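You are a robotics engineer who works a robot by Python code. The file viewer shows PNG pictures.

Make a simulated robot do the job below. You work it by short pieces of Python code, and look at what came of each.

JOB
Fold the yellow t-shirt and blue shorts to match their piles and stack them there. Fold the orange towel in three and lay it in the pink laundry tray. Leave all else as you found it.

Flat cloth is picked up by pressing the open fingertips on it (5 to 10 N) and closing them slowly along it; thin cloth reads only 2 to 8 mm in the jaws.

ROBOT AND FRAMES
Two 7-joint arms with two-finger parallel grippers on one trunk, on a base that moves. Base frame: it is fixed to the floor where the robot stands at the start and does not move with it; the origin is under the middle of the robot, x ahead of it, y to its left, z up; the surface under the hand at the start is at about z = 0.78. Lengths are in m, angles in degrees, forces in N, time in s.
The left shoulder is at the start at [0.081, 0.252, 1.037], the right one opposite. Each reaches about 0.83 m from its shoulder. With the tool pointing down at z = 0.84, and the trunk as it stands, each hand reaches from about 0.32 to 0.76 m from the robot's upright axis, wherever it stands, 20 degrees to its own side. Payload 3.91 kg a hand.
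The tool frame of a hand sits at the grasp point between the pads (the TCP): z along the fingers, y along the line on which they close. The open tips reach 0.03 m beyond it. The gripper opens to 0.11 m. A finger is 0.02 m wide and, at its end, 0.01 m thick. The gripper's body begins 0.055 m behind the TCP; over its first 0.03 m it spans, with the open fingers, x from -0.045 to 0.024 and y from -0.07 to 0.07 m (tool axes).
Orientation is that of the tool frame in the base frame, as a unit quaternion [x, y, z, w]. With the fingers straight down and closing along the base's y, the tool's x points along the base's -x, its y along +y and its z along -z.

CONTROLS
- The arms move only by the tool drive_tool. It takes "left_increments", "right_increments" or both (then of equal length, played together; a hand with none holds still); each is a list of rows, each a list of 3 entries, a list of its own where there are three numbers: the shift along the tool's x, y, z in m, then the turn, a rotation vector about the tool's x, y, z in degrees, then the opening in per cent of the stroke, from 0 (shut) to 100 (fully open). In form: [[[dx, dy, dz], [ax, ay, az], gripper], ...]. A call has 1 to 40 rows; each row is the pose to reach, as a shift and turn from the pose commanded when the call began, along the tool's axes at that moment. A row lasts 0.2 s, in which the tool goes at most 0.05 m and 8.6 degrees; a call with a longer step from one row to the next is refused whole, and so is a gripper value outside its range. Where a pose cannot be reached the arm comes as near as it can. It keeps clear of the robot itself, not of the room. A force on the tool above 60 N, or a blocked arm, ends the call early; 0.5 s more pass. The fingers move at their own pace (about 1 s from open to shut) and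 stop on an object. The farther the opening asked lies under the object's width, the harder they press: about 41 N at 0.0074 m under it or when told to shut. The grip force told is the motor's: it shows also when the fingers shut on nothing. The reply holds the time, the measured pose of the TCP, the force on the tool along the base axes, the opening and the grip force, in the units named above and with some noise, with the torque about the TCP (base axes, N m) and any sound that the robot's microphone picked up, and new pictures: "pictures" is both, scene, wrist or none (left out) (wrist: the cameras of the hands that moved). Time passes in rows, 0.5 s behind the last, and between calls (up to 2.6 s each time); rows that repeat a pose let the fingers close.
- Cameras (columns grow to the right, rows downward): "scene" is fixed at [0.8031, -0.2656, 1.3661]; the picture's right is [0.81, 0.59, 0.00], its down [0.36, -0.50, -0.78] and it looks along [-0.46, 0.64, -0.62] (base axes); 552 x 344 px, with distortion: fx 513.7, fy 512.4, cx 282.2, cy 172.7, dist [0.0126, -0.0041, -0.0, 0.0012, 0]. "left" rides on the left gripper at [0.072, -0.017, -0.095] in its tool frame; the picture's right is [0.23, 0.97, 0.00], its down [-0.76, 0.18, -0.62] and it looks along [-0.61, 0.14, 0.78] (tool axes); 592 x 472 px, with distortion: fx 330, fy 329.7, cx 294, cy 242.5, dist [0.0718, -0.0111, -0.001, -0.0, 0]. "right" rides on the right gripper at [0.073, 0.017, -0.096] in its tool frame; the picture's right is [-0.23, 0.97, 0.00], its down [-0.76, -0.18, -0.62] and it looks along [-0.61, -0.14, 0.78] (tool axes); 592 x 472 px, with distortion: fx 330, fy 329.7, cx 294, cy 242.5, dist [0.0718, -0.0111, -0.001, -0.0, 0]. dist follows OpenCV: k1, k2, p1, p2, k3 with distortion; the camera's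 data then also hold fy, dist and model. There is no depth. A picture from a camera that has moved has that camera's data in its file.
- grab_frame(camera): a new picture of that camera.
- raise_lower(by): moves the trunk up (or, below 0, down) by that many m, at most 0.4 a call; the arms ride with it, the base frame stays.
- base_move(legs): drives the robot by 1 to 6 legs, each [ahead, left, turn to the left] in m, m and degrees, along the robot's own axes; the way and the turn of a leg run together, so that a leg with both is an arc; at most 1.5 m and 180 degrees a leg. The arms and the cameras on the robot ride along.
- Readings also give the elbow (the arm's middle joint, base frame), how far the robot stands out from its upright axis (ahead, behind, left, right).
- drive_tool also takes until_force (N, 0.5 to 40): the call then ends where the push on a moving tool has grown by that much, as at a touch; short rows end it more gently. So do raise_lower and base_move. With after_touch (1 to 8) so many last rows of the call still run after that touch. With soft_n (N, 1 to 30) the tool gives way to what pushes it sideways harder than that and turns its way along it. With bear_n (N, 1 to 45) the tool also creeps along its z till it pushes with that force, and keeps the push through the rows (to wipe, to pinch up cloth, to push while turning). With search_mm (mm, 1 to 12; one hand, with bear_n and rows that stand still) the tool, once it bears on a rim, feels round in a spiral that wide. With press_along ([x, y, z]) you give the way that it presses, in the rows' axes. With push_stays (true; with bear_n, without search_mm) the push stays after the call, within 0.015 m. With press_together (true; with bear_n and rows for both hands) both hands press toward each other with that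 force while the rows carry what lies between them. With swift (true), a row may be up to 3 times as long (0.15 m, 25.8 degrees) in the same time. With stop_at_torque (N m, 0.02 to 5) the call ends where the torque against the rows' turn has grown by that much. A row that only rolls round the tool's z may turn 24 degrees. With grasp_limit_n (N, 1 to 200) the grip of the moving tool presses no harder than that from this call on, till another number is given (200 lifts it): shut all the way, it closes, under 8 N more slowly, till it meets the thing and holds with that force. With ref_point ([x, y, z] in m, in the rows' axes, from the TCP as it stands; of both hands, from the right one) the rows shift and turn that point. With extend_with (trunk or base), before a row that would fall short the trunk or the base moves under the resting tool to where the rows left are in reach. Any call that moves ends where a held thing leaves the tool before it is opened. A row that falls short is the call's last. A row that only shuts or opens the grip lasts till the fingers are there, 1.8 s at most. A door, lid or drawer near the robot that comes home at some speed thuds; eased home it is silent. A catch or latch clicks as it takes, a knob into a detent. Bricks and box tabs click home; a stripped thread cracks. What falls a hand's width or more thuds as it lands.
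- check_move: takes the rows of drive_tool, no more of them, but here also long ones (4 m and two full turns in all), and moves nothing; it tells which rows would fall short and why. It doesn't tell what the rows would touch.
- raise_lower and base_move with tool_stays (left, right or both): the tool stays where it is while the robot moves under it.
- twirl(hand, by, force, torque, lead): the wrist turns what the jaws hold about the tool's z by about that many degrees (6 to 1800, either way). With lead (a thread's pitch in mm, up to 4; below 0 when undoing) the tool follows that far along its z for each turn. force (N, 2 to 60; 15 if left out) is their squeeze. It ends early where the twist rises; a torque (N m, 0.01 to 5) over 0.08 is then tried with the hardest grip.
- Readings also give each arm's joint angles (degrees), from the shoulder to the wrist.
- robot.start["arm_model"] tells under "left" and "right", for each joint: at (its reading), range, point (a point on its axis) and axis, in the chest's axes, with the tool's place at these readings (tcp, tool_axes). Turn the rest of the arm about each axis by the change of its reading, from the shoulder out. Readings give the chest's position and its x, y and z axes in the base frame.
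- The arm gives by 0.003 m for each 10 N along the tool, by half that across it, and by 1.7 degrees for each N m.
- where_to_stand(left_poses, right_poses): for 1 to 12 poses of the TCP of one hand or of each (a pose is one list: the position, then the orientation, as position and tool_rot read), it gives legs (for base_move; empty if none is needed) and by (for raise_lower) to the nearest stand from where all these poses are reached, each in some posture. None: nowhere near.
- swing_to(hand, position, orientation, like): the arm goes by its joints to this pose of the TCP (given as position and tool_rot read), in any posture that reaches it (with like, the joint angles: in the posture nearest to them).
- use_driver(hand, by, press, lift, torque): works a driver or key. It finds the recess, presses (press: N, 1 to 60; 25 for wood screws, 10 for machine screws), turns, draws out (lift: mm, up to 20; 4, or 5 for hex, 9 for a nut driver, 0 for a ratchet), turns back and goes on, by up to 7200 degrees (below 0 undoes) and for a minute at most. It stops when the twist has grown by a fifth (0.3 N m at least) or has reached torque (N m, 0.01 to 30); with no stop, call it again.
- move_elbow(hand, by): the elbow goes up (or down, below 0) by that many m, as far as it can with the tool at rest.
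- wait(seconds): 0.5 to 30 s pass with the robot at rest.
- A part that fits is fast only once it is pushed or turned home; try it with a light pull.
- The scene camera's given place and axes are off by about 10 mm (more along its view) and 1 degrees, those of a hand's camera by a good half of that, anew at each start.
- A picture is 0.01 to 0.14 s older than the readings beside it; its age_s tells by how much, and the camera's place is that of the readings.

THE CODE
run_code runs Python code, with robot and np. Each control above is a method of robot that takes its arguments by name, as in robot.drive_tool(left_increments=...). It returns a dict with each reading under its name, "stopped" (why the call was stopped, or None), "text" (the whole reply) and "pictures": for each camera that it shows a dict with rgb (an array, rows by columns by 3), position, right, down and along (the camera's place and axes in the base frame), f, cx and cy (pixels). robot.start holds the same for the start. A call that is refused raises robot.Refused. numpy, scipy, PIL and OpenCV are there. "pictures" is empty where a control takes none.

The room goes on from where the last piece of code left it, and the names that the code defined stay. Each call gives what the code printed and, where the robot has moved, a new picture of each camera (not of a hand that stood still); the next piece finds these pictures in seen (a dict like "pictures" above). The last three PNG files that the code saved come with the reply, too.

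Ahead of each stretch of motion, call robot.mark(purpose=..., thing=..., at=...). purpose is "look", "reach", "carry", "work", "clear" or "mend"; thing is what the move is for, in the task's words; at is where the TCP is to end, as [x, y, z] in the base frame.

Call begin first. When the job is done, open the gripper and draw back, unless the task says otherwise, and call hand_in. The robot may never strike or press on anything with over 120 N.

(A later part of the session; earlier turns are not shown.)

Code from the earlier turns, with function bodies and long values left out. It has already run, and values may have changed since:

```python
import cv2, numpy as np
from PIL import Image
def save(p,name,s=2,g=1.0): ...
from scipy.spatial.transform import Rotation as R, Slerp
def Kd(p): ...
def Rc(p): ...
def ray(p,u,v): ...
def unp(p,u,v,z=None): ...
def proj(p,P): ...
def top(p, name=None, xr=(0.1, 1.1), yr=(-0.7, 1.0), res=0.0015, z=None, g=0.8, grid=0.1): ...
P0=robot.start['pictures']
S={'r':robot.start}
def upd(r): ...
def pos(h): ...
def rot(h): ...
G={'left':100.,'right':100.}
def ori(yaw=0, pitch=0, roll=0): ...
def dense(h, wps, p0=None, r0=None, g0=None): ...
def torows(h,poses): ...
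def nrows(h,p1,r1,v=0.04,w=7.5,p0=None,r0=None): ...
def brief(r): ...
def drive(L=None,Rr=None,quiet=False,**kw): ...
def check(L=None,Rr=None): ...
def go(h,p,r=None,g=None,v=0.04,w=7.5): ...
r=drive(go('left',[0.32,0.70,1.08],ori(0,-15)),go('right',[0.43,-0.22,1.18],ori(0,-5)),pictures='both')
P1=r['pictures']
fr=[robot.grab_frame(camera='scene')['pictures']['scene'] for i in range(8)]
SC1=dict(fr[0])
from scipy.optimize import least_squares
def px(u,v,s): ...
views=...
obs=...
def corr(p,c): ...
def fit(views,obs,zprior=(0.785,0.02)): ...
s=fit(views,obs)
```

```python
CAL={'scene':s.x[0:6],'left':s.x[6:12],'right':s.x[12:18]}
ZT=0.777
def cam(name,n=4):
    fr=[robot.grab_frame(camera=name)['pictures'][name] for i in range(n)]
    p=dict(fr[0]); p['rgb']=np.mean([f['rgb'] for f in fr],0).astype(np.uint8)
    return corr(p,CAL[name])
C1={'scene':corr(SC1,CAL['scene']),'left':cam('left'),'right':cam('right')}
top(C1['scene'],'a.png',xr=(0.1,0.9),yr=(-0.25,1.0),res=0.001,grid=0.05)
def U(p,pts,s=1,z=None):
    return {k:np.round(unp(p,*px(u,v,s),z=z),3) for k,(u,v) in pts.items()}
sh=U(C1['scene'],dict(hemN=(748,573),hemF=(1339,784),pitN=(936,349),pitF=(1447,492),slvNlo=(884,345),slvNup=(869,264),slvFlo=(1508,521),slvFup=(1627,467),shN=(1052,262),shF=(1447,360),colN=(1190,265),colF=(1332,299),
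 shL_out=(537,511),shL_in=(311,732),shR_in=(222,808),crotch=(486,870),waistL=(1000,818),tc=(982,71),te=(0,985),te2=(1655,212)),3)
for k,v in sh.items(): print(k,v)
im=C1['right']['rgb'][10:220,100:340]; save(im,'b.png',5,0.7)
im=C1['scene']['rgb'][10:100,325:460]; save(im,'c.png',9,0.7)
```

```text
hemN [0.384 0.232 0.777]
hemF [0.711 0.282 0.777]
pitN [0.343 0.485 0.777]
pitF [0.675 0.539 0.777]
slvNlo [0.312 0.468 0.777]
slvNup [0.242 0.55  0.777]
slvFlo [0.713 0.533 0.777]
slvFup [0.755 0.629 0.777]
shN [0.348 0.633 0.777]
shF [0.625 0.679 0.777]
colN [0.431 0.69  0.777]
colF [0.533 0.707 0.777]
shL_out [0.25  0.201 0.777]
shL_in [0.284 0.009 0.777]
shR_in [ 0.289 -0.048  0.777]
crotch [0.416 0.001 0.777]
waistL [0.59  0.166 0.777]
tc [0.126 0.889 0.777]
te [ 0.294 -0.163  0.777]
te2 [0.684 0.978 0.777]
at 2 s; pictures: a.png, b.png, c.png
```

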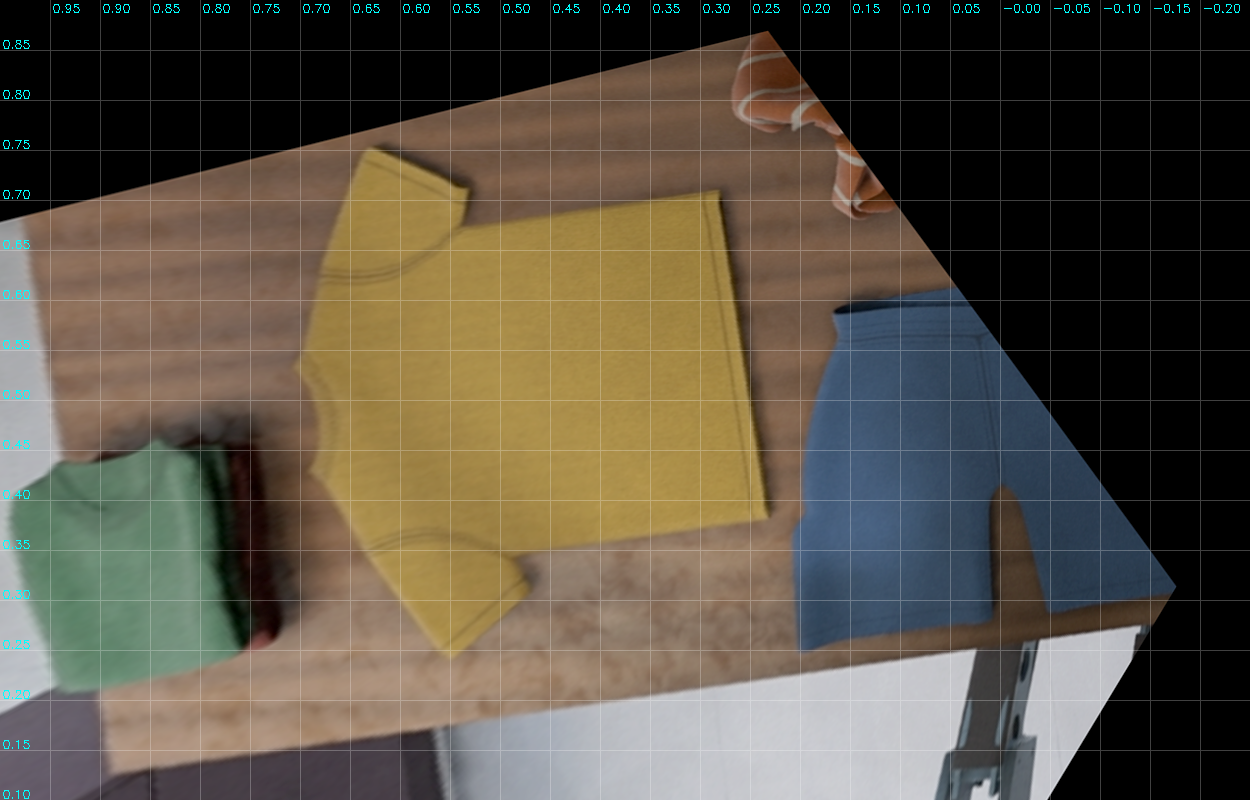

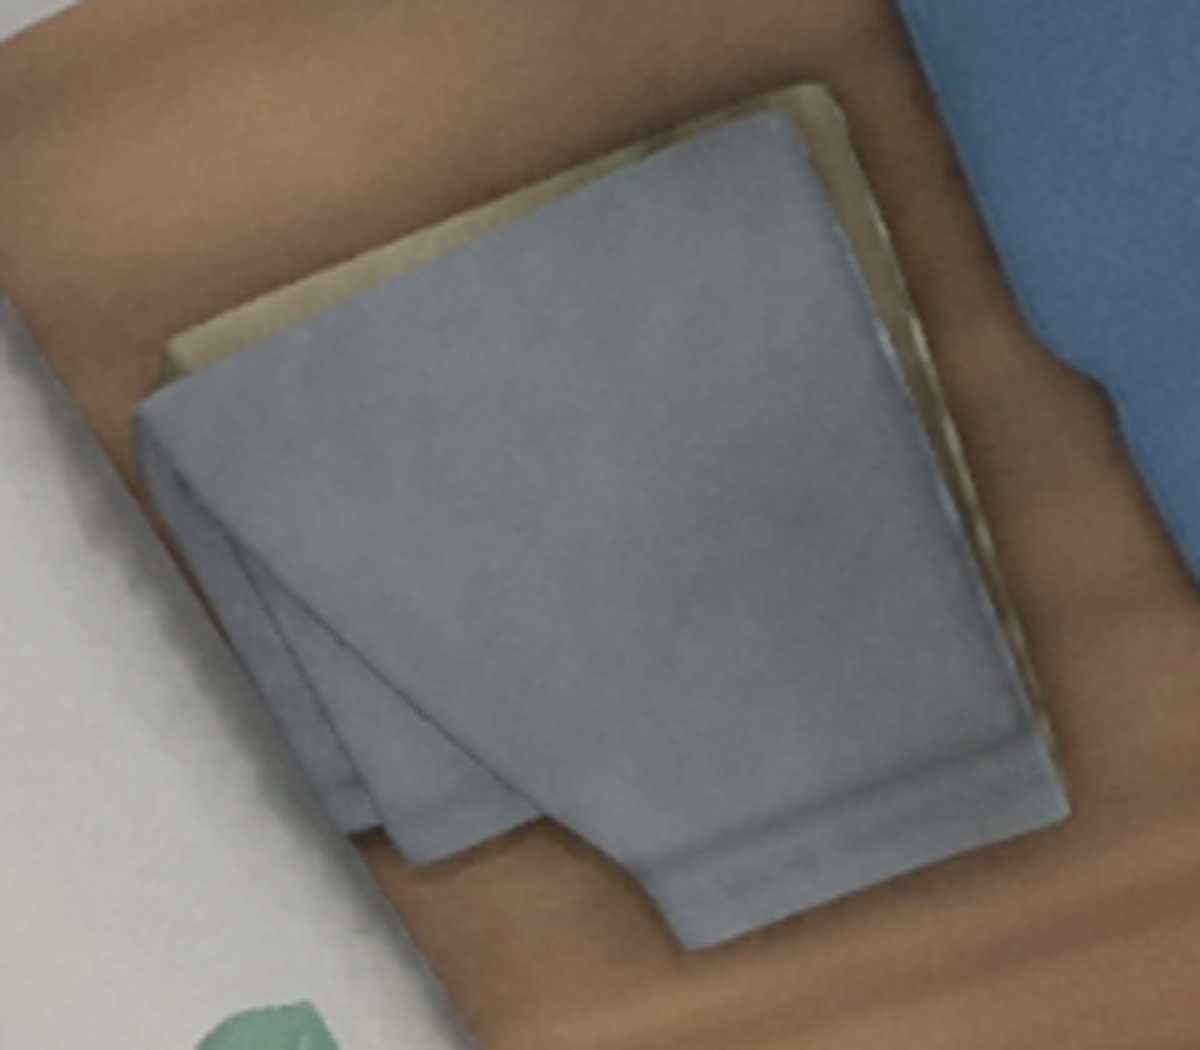

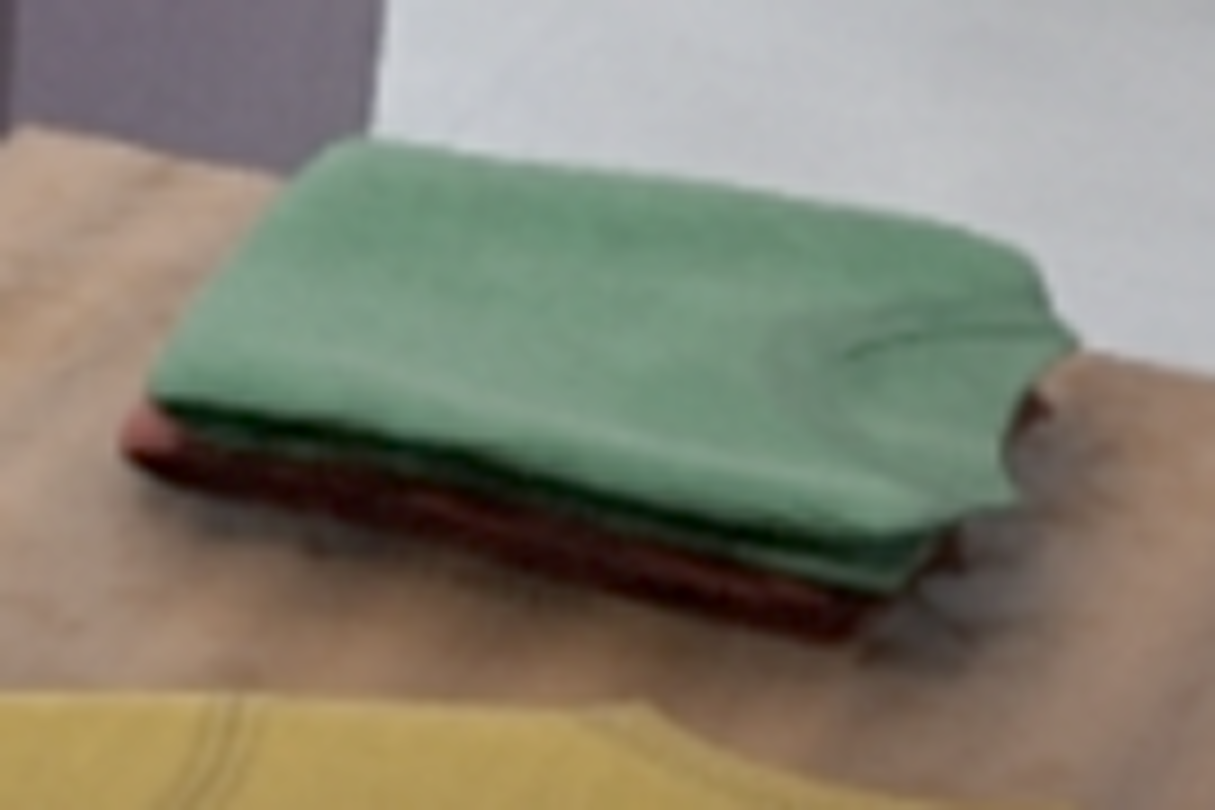

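```python
TH=9.0
eu=np.array([np.cos(np.radians(TH)),np.sin(np.radians(TH)),0]);ev=np.array([-eu[1],eu[0],0]);ez=np.array([0,0,1.])
def W(u,v,z): return u*eu+v*ev+z*ez
def T(p): p=np.array(p); return np.array([p@eu,p@ev,p[2]])
def O(yaw=0,pitch=0,roll=0): return ori(TH+yaw,pitch,roll)
def UT(p,pts,s=1,z=None):
    for k,(u,v) in pts.items(): print(k,np.round(T(unp(p,*px(u,v,s),z=z)),3))
def tri(*ob):
    A=np.zeros((3,3));b=np.zeros(3)
    for p,(u,v) in ob:
        r=ray(p,u,v);M=np.eye(3)-np.outer(r,r);A+=M;b+=M@p['position']
    return np.linalg.solve(A,b)
def topT(p,name=None,ur=(0.2,1.0),vr=(-0.6,0.9),res=0.001,z=None,g=0.75,grid=0.05,marks=()):
    z=ZT if z is None else z
    us=np.arange(ur[1],ur[0],-res); vs=np.arange(vr[1],vr[0],-res)
    A,B=np.meshgrid(us,vs,indexing='ij')
    uv=proj(p,A[...,None]*eu+B[...,None]*ev+z*ez)
    uv=np.nan_to_num(uv,nan=-10).astype(np.float32)
    im=cv2.remap(np.array(p['rgb']),uv[...,0],uv[...,1],cv2.INTER_CUBIC)
    im=((im/255.)**g*255).astype(np.uint8)
    if grid:
        ov=im.copy()
        for x in np.arange(np.ceil(ur[0]/grid)*grid,ur[1],grid):
            r=int(round((ur[1]-x)/res)); cv2.line(ov,(0,r),(im.shape[1],r),(255,255,255),1)
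            for q in(im,ov):cv2.putText(q,'%.2f'%x,(2,r-2),0,0.4,(0,255,255),1)
        for y in np.arange(np.ceil(vr[0]/grid)*grid,vr[1],grid):
            c=int(round((vr[1]-y)/res)); cv2.line(ov,(c,0),(c,im.shape[0]),(255,255,255),1)
            for q in(im,ov):cv2.putText(q,'%.2f'%y,(c+2,12),0,0.4,(0,255,255),1)
        im=cv2.addWeighted(im,0.75,ov,0.25,0)
    for (a,b) in marks: cv2.drawMarker(im,(int((vr[1]-b)/res),int((ur[1]-a)/res)),(255,0,0),cv2.MARKER_CROSS,10,1)
    if name: Image.fromarray(im).save(name)
    return im
def c9(u,v): return (325+(u+.5)/9-.5,10+(v+.5)/9-.5)
for n,a,b in [('collar R',(1015,500),(641,546)),('near R',(150,390),(586,207)),('near L',(360,138),(895,205)),('sh R',(930,530),(583,520)),('red nearR',(122,440),(602,186))]:
    print(n,np.round(T(tri((C1['scene'],c9(*a)),(C1['left'],px(*b,2)))),3))
UT(C1['scene'],dict(c1=(450,140),c2=(800,230)),3,z=0.0)
topT(C1['left'],'a.png',ur=(0.25,0.7),vr=(0.45,0.95),res=0.0005,z=0.815)
topT(C1['right'],'b.png',ur=(0.22,0.9),vr=(-0.6,0.2),res=0.0007,z=0.777)
# arm model
AM=robot.start['arm_model']
def fk(h,q):
    m=AM[h];Rt=np.eye(3);t=np.zeros(3);pts=[]
    for a,p,ax,qq in zip(m['at'],m['point'],m['axis'],q):
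        p=np.array(p);ax=np.array(ax)/np.linalg.norm(ax)
        pts.append(Rt@p+t)
        Rj=R.from_rotvec(ax*np.radians(qq-a)).as_matrix()
        t=t+Rt@(p-Rj@p);Rt=Rt@Rj
    return Rt@np.array(m['tcp'])+t,Rt@np.array(m['tool_axes']).T,pts
def chest(r=None):
    r=S['r'] if r is None else r
    return np.array(r['chest position']),np.array(r['chest axes']).T
cp,cR=chest()
for h in('left','right'):
    p,M,pts=fk(h,S['r'][h+'_joint angles']);print(cp+cR@p,pos(h),[np.round(np.linalg.norm(pts[i]-pts[j]),3) for i,j in((1,3),(3,5))],np.linalg.norm(p-pts[5]))
print(S['r']['chest position'],S['r']['chest axes'],S['r']['stands out'],S['r']['trunk travel left (down, up)'])
```

```text
collar R [0.595 0.706 0.805]
near R [0.385 0.653 0.809]
near L [0.378 0.822 0.81 ]
sh R [0.579 0.666 0.81 ]
red nearR [0.375 0.662 0.788]
c1 [-1.18   1.746  0.   ]
c2 [-0.412  1.753  0.   ]
[0.32003226 0.69987032 1.07939696] [0.3198 0.6998 1.0799] [np.float64(0.334), np.float64(0.309)] 0.1900156096247967
[ 0.42976359 -0.2204303   1.17981988] [ 0.4299 -0.2205  1.1796] [np.float64(0.334), np.float64(0.309)] 0.18993117037888554
[0.0644, 0.0001, 1.0478] [[0.8317, 0.0, -0.5552], [0.0, 1.0, 0.0], [0.5552, 0.0, 0.8317]] [0.5, 0.32, 0.77, 0.51] [-0.299, 0.216]
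at 2 s; pictures: a.png, b.png
```

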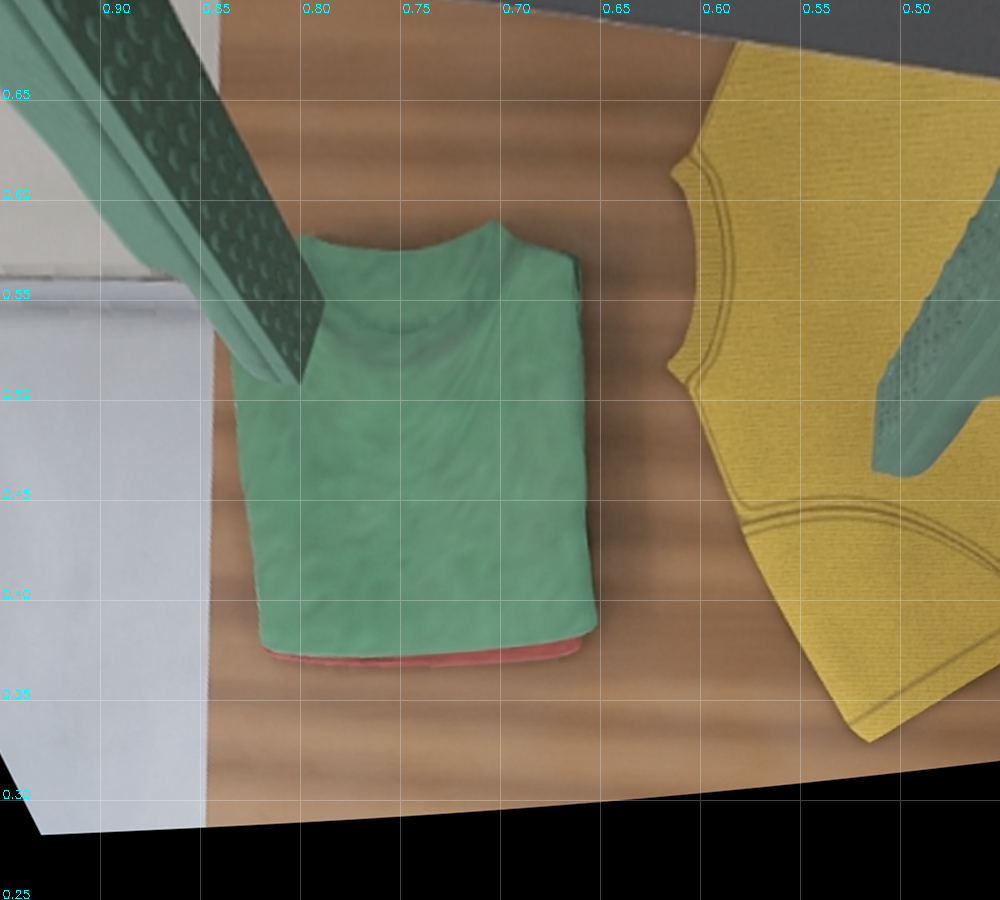

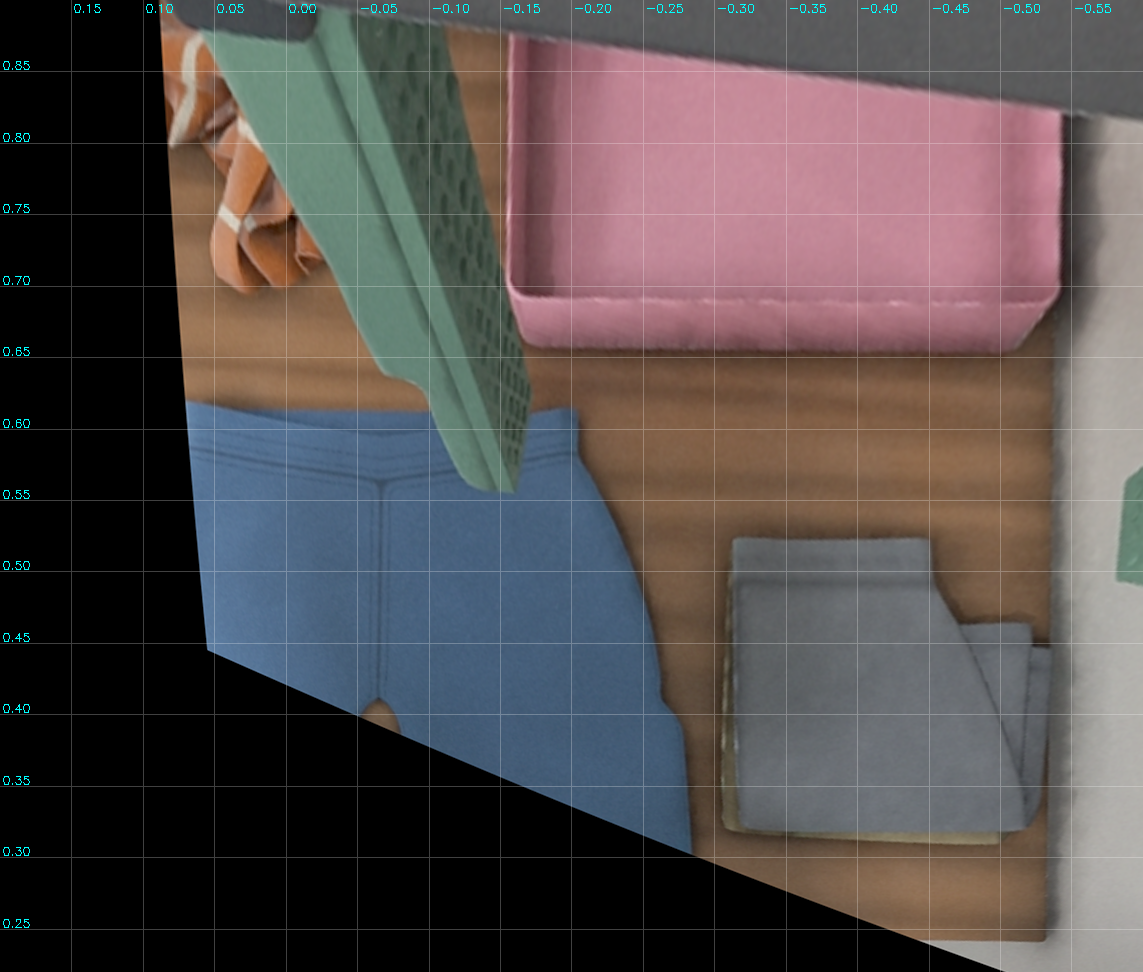

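```python
def unpy(p,u,v,y):
    r=ray(p,u,v);o=np.array(p['position']);return o+r*(y-o[1])/r[1]
for n,(a,b),y in [('thigh top',(215,590),0.05),('thigh at edge',(290,685),0.05),('thigh2',(210,765),-0.05),('hip',(110,600),-0.05),('chest low',(230,440),0.1)]:
    print(n,np.round(unpy(C1['scene'],*px(a,b,3),y),3))
def P7(p,r): return list(map(float,p))+list(map(float,r.as_quat()))
def tip2tcp(tip,r,d=0.03): return np.array(tip)-d*r.apply([0,0,1])
for pit in(20,30,40):
    o=O(0,pit)
    Ls=[P7(tip2tcp(W(0.835,0.49,0.775),o),o),P7(W(0.34,0.49,0.805),O())]
    Rs=[P7(tip2tcp(W(0.74,0.19,0.775),o),o),P7(W(0.42,0.19,0.805),O())]
    r=robot.where_to_stand(left_poses=Ls,right_poses=Rs);print(pit,r['text'])
```

```text
thigh top [0.149 0.05  0.77 ]
thigh at edge [0.198 0.05  0.724]
thigh2 [ 0.299 -0.05   0.817]
hip [ 0.264 -0.05   0.899]
chest low [0.12  0.1   0.831]
20 legs: [[0.075, 0.525, 0.0]]
by: 0.1
30 legs: [[0.075, 0.525, 0.0]]
by: 0.1
40 legs: [[0.075, 0.525, 0.0]]
by: 0.1
at 2 s; pictures: scene
```

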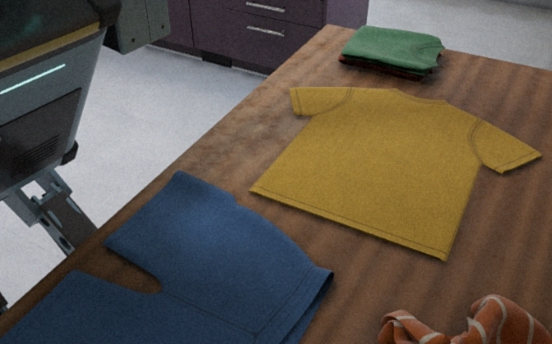

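```python
robot.mark(purpose='reach',thing='yellow t-shirt',at=list(map(float,W(0.34,0.49,0.81))))
t=W(0.0,0.37,0)
r=upd(robot.base_move(legs=[[float(t[0]),float(t[1]),0.0]]));brief(r)
print(r['robot x, y, heading'],r['stands out'],r['chest position'])
C2={k:cam(k) for k in('scene','left','right')}
save(C2['scene'],'a.png',3,0.6);save(C2['right'],'b.png',2,0.8)
```

```text
t=6.6 stopped=None
 left p=[0.2598 1.0687 1.0799] zax=[-0.26 -0.   -0.97] yax=[-0.01  1.    0.  ] F=[0.1, -0.2, -0.4] w=0.1099 gf=0.2 J=[  32  126  -14   62  121 -106  -32] el=[0.0569, 0.894, 1.225]
 right p=[0.3731 0.1499 1.1796] zax=[-0.09 -0.   -1.  ] yax=[-0.  1.  0.] F=[0.1, 0.3, 0.0] w=0.1099 gf=0.1 J=[ 169   39  -95   90  -48  115 -121] el=[0.22, -0.07, 1.233]
[-0.0556, 0.3686, 0.1] [0.5, 0.32, 0.77, 0.51] [0.0063, 0.3682, 1.0481]
at 7 s; pictures: scene, right, left, a.png, b.png
```

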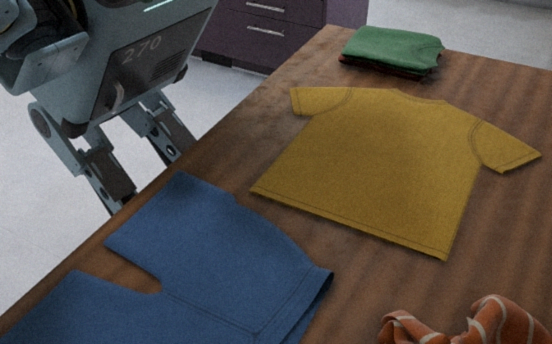

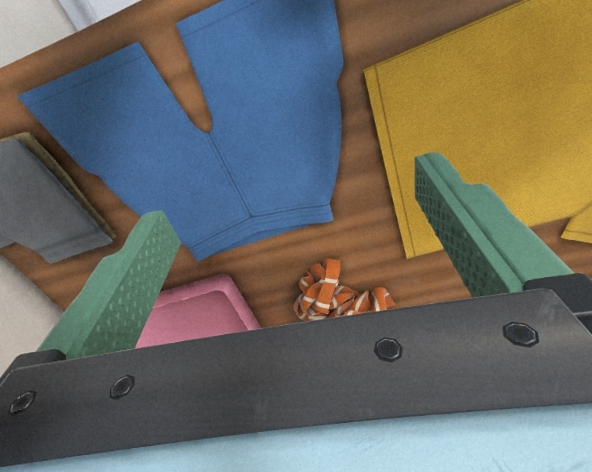

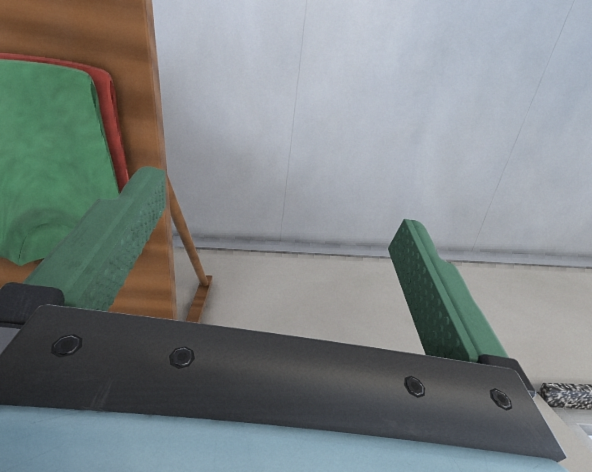

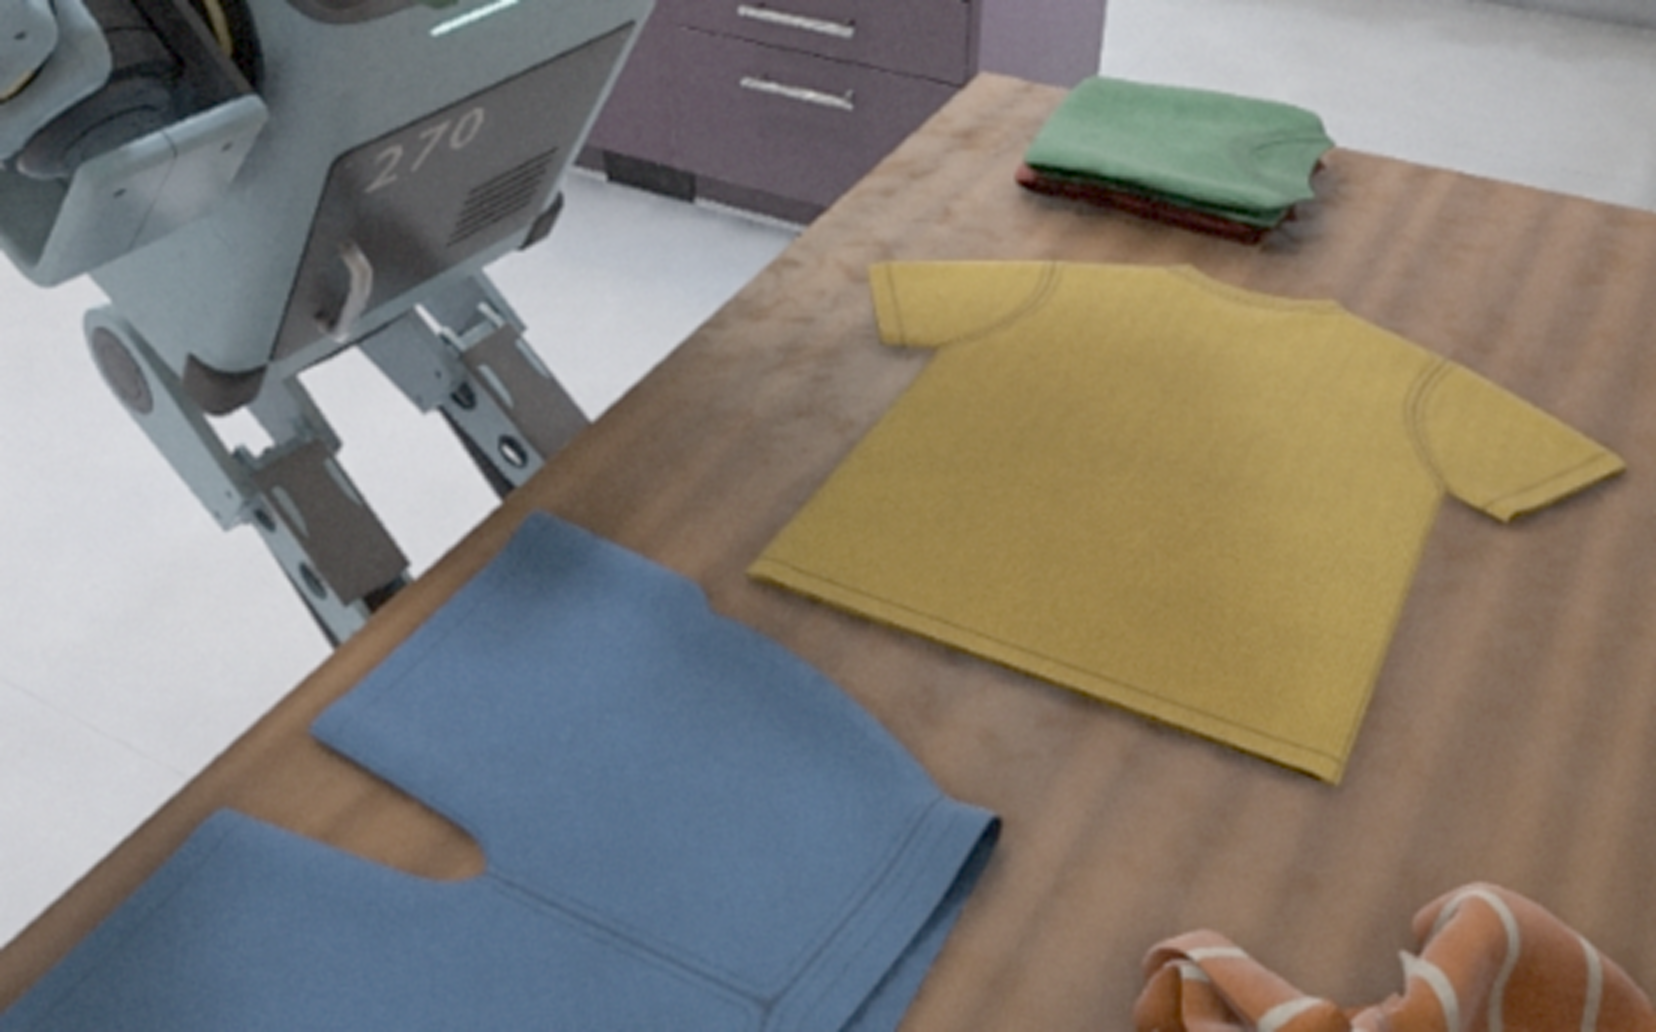

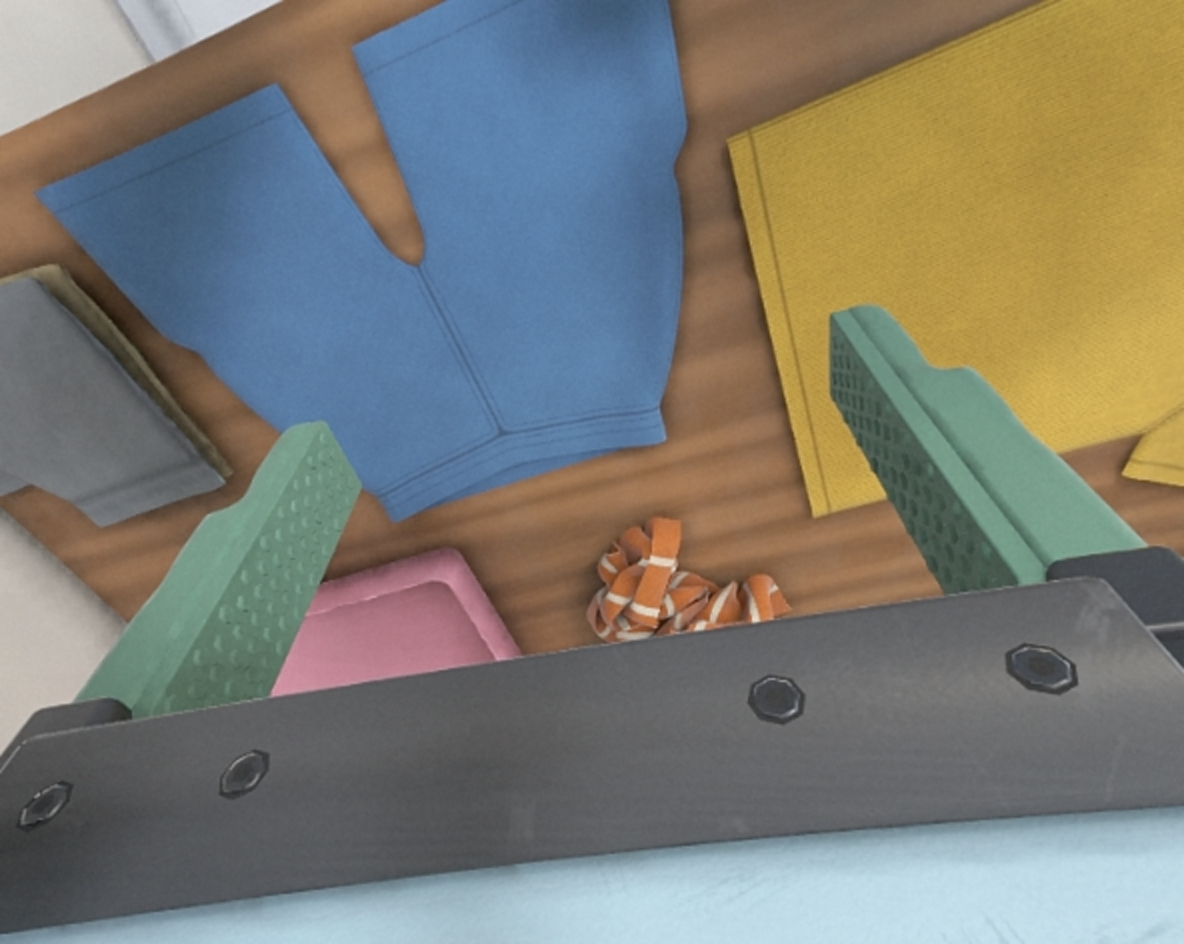

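```python
d=np.array([-0.0556+0.0001,0.3686+0.0014,0])
A=dict(C1['scene']);B=dict(C2['scene']);B['position']=B['position']-d
for n,a,b in [('fork',(213,575),(522,325)),('fork2',(88,680),(424,411)),('bumper',(232,425),(562,195)),('hole',(196,730),(512,450)),('panel',(245,265),(640,20)),('hole1',(132,668),(462,398))]:
    P=tri((A,px(*a,3)),(B,px(*b,3)));print(n,np.round(P,3),np.round(proj(A,P)*3-a))
topT(C2['right'],'a.png',ur=(0.2,0.95),vr=(-0.55,0.5),res=0.0009)
```

```text
fork [-0.053  0.148  0.605] [-3. -3.]
fork2 [-0.091  0.054  0.55 ] [-2. -2.]
bumper [-0.016  0.177  0.736] [0. 1.]
hole [-0.011  0.079  0.527] [-2. -2.]
panel [0.138 0.127 0.938] [-1. -2.]
hole1 [-0.059  0.073  0.566] [-2. -2.]
at 7 s; pictures: a.png
```

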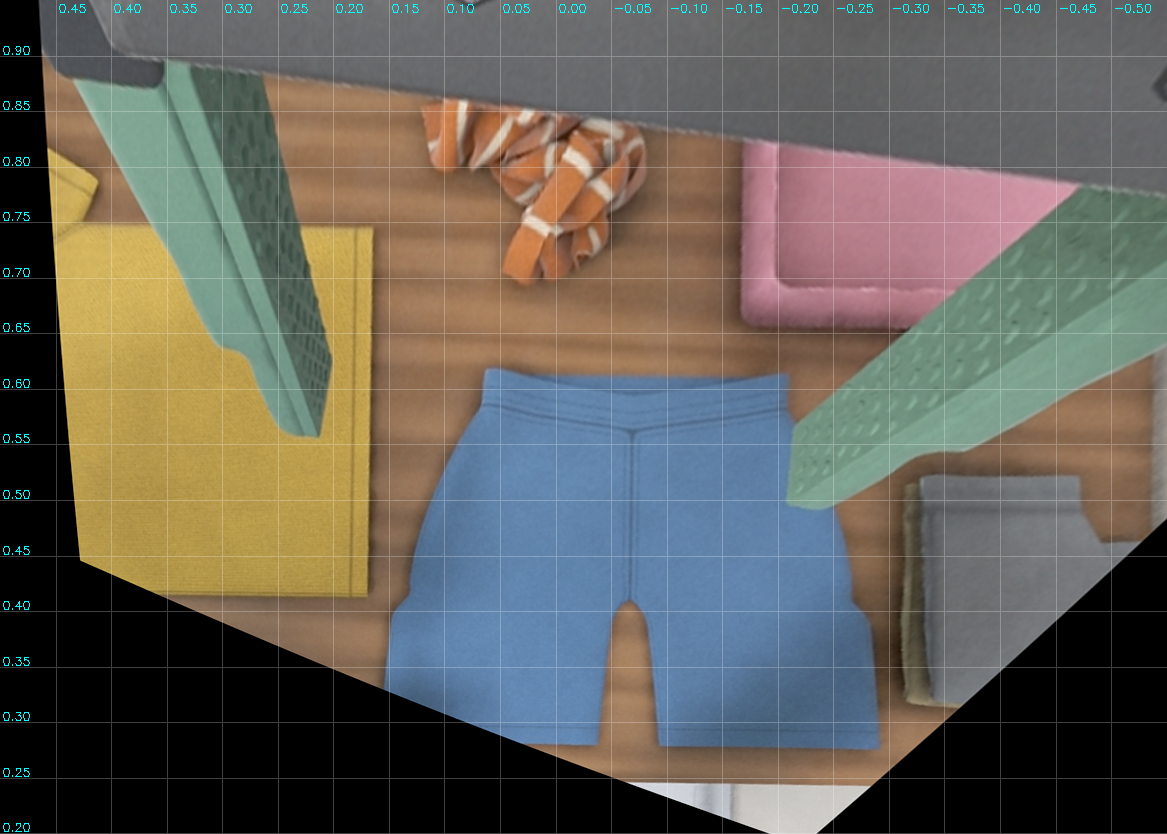

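```python
from scipy.interpolate import PchipInterpolator
def path(h,wps,n=None,v=0.042,w=7.5,ease=True,start=None):
    # smooth path through waypoints (pos, rot, grip); None keeps the value
    p,r,g=(pos(h),rot(h),G[h]) if start is None else start
    Ps=[np.array(p,float)];Rs=[r];Gs=[g]
    for a,b,c in wps:
        Ps.append(Ps[-1] if a is None else np.array(a,float));Rs.append(Rs[-1] if b is None else b);Gs.append(Gs[-1] if c is None else c)
    cost=[max(np.linalg.norm(Ps[i+1]-Ps[i])/v,np.degrees((Rs[i].inv()*Rs[i+1]).magnitude())/w,1e-2) for i in range(len(wps))]
    t=np.r_[0,np.cumsum(cost)]
    f=PchipInterpolator(t,np.array(Ps));sl=Slerp(t,R.concatenate(Rs))
    def make(n):
        x=np.arange(1,n+1)/n
        if ease: x=0.6*x+0.4*(3*x*x-2*x**3)
        tt=np.clip(x*t[-1],0,t[-1])
        return [(f(a),sl(a),float(np.interp(a,t,Gs))) for a in tt]
    if n is None:
        n=int(np.ceil(t[-1]))
        while True:
            o=make(n);q=[(Ps[0],Rs[0],0)]+o
            if all(np.linalg.norm(q[i+1][0]-q[i][0])<=v*1.15 and np.degrees((q[i][1].inv()*q[i+1][1]).magnitude())<=w*1.12 for i in range(n)): return o
            n+=1
    return make(n)
def both(lw,rw,sl=None,sr=None,**k):
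    n=max(len(path('left',lw,start=sl,**k)),len(path('right',rw,start=sr,**k)))
    return path('left',lw,n=n,start=sl,**k),path('right',rw,n=n,start=sr,**k)
def pc(m): return m/0.11*100
def fl(p): return [float(x) for x in p]
Lp,Rp=both([(W(0.36,0.56,0.93),O(),pc(.034)),(W(0.356,0.49,0.835),O(),None)],[(W(0.425,0.19,0.93),O(),pc(.036)),(W(0.425,0.20,0.835),O(),None)])
print(len(Lp))
L2,R2=both([(W(0.356,0.49,0.805),O(),0),(W(0.496,0.49,0.93),O(0,-10),0),(W(0.64,0.49,0.82),O(0,-20),0)],[(W(0.425,0.20,0.805),O(),0),(W(0.496,0.2,0.87),O(0,-10),0),(W(0.57,0.2,0.82),O(0,-20),0)],sl=Lp[-1],sr=Rp[-1])
check(Lp+L2,Rp+R2);
```

```text
15
left hand would fall short: row 26, 27, 28 (row 26: joint 2 at its end (1 is at the shoulder); short by 0.021 m and 1.0 degrees; another posture of the arm reaches the last pose; with extend_with the robot looks for a place from which the rows are in reach)
at 7 s; pictures: scene
```

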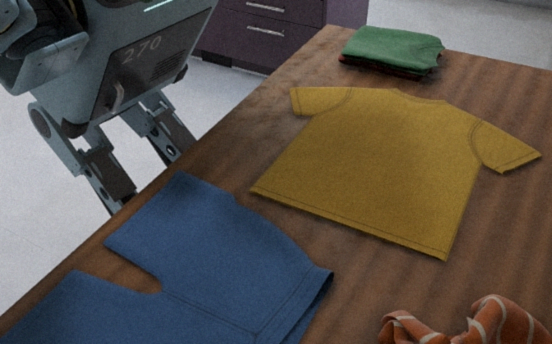

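```python
robot.mark(purpose='reach',thing='yellow t-shirt, near sleeve and hem corner',at=fl(W(0.356,0.49,0.807)))
r=drive(Lp,Rp)
def tips(h):
    w=S['r'][h+'_gripper_width'];M=rot(h)
    return [pos(h)+M.apply([0,s*(w/2+0.005),0.03]) for s in(-1,1)]
def footprint(h,z=None):
    w=S['r'][h+'_gripper_width'];M=rot(h);out=[]
    for s in(-1,1):
        for a in(-.01,.01):
            for b in(0,.01):
                out.append(T(pos(h)+M.apply([a,s*(w/2+b),0.03]))[:2])
    return out
def near(h,name,half=0.1,res=0.0004,z=None,c=None):
    p=cam(h);c=T(pos(h)+rot(h).apply([0,0,0.03])) if c is None else c
    return topT(p,name,ur=(c[0]-half*0.7,c[0]+half*1.3),vr=(c[1]-half*1.2,c[1]+half*1.2),res=res,z=z,grid=0.02,marks=footprint(h))
near('left','a.png');near('right','b.png');
```

```text
t=10.0 stopped=None
 left p=[0.274  0.5395 0.8352] zax=[-0.  0. -1.] yax=[-0.16  0.99  0.  ] F=[-0.1, -0.3, 0.0] w=0.0340 gf=0.0 J=[-19 144  48 142  96 -56 102] el=[0.2579, 0.7972, 1.1928]
 right p=[0.3883 0.2634 0.8346] zax=[ 0. -0. -1.] yax=[-0.16  0.99 -0.  ] F=[-0.2, -0.1, 0.5] w=0.0361 gf=0.1 J=[ 138   30 -108  115  -84   75 -107] el=[0.3191, -0.028, 1.1]
at 10 s; pictures: scene, right, left, a.png, b.png
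```

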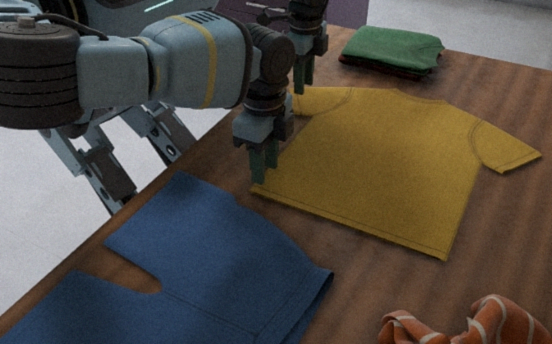

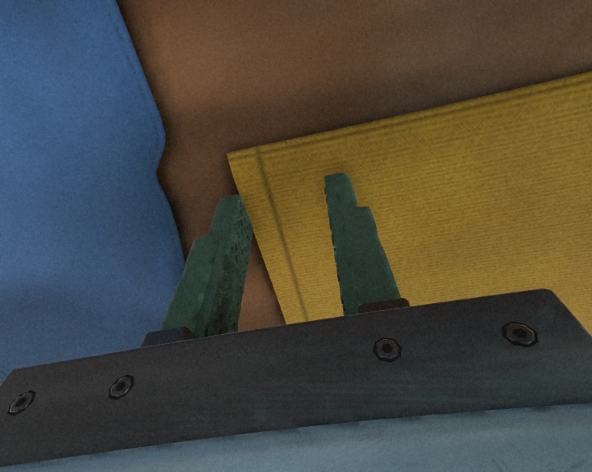

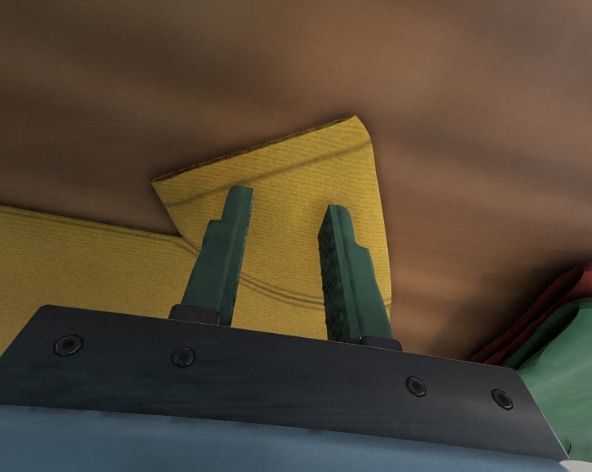

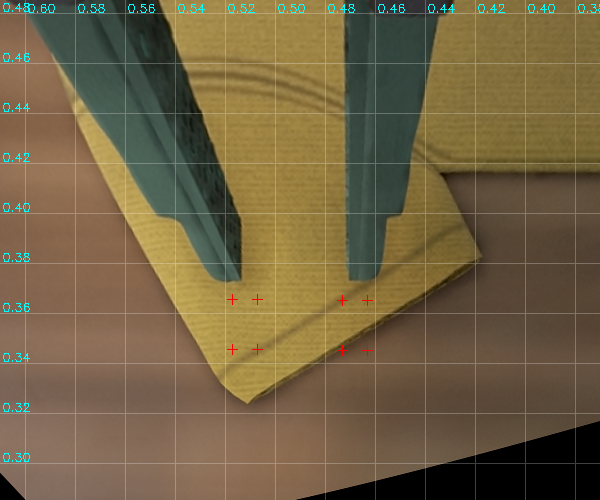

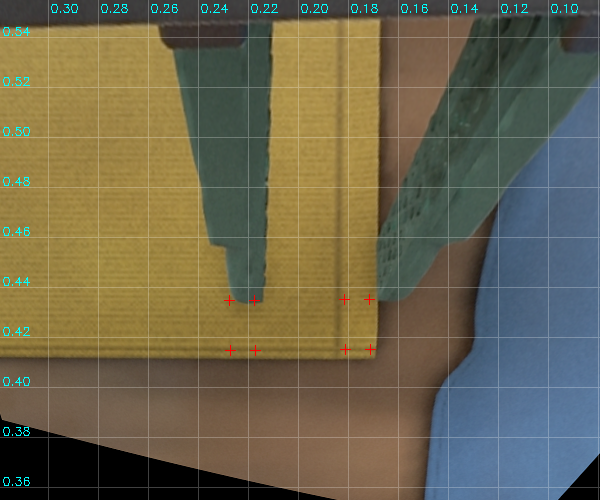

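```python
def line(h,p,n,r=None,g=None): return dense(h,[(p,r,g,n)])
La=line('left',W(0.354,0.497,0.80),4);Ra=line('right',W(0.425,0.201,0.80),4)
for pit in(0,-10,-15):
    L2,R2=both([(W(0.496,0.497,0.93),O(0,pit/2),0),(W(0.64,0.497,0.82),O(0,pit),0)],[(W(0.496,0.215,0.87),O(0,-10),0),(W(0.57,0.215,0.82),O(0,-25),0)],sl=La[-1],sr=Ra[-1])
    check(La+L2,Ra+R2)
```

```text
every row is in reach
left hand would fall short: row 13 (row 13: joint 2 at its end (1 is at the shoulder); short by 0.037 m and 1.0 degrees; another posture of the arm reaches the last pose; with extend_with the robot looks for a place from which the rows are in reach)
left hand would fall short: row 12, 13 (row 12: joint 2 at its end (1 is at the shoulder); short by 0.012 m and 1.0 degrees; another posture of the arm reaches the last pose; with extend_with the robot looks for a place from which the rows are in reach)
at 10 s; pictures: scene
```

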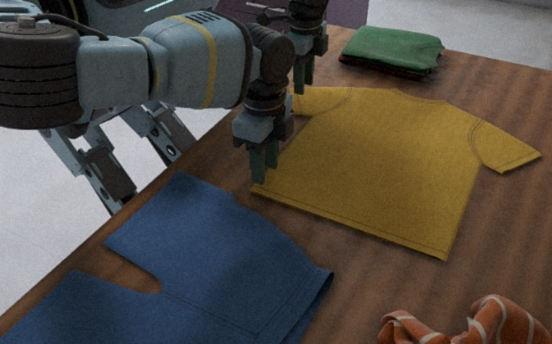

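```python
La=dense('left',[(W(0.354,0.497,0.82),O(),None,2),(W(0.354,0.497,0.795),None,None,7)])
Ra=dense('right',[(W(0.425,0.201,0.82),O(),None,2),(W(0.425,0.201,0.795),None,None,7)])
r=drive(La,Ra,until_force=3)
```

```text
t=12.0 stopped=stopped in row 6 (left hand): the force on the tool changed by as much as was asked; the commanded pose now lies on the row's line, as far along as the tool got
 left p=[0.2723 0.5457 0.8122] zax=[ 0.  0. -1.] yax=[-0.16  0.99  0.  ] F=[0.3, 0.0, 1.8] w=0.0340 gf=0.1 J=[-28 140  52 143  88 -62 104] el=[0.268, 0.817, 1.148]
 right p=[0.3883 0.265  0.8128] zax=[ 0. -0. -1.] yax=[-0.15  0.99 -0.  ] F=[0.2, -0.1, -0.1] w=0.0361 gf=0.1 J=[ 135   30 -110  115  -86   74 -106] el=[0.3231, -0.0237, 1.0879]
at 12 s; pictures: scene, right, left
```

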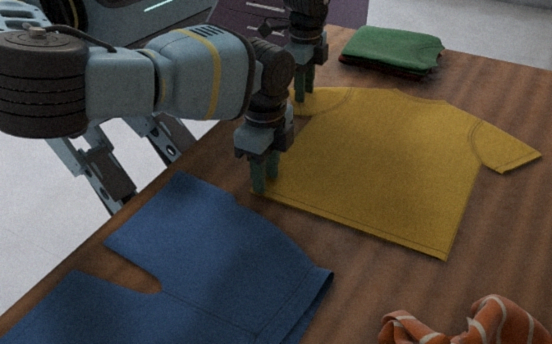

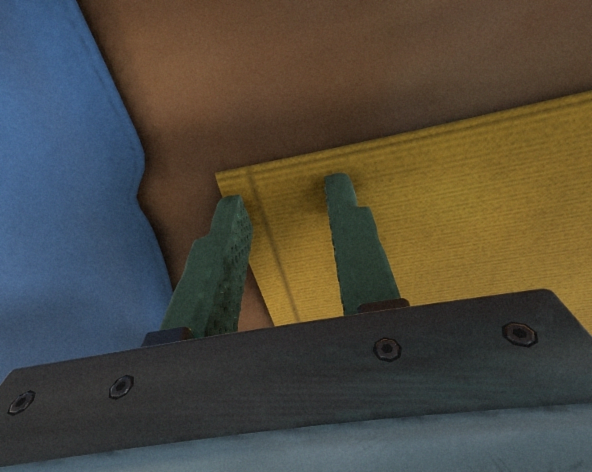

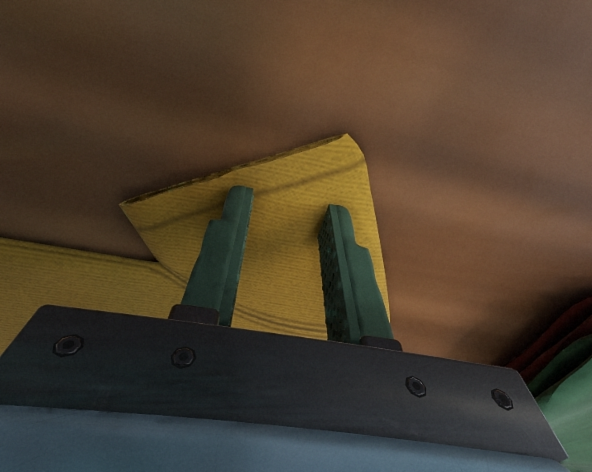

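```python
def pinch_rows(h,shift=(0,0,0),pre=5,n=8,post=2):
    p=pos(h);r=rot(h);g=G[h]
    return [(p,r,g)]*pre+dense(h,[(p+np.array(shift),r,0,n)])+[(p+np.array(shift),r,0)]*post
robot.mark(purpose='reach',thing='yellow t-shirt, pinch near sleeve and hem corner',at=fl(pos('left')))
r=drive(pinch_rows('left'),pinch_rows('right',0.014*ev),bear_n=7)
def crop(h,name,box=(130,90,450,330),s=3,g=0.7):
    p=cam(h,2);save(p['rgb'][box[1]:box[3],box[0]:box[2]],name,s,g)
crop('left','a.png');crop('right','b.png')
```

```text
t=15.1 stopped=None
 left p=[0.2719 0.5455 0.8117] zax=[ 0.   -0.01 -1.  ] yax=[-0.16  0.99 -0.01] F=[0.7, 0.4, 7.5] w=0.0039 gf=9.3 J=[-28 140  52 143  88 -61 104] el=[0.267, 0.819, 1.1478]
 right p=[0.3857 0.2788 0.8091] zax=[ 0. -0. -1.] yax=[-0.16  0.99 -0.  ] F=[0.4, -1.8, 7.2] w=0.0041 gf=11.4 J=[ 135   28 -109  114  -87   73 -104] el=[0.329, -0.012, 1.085]
at 15 s; pictures: scene, right, left, a.png, b.png
```

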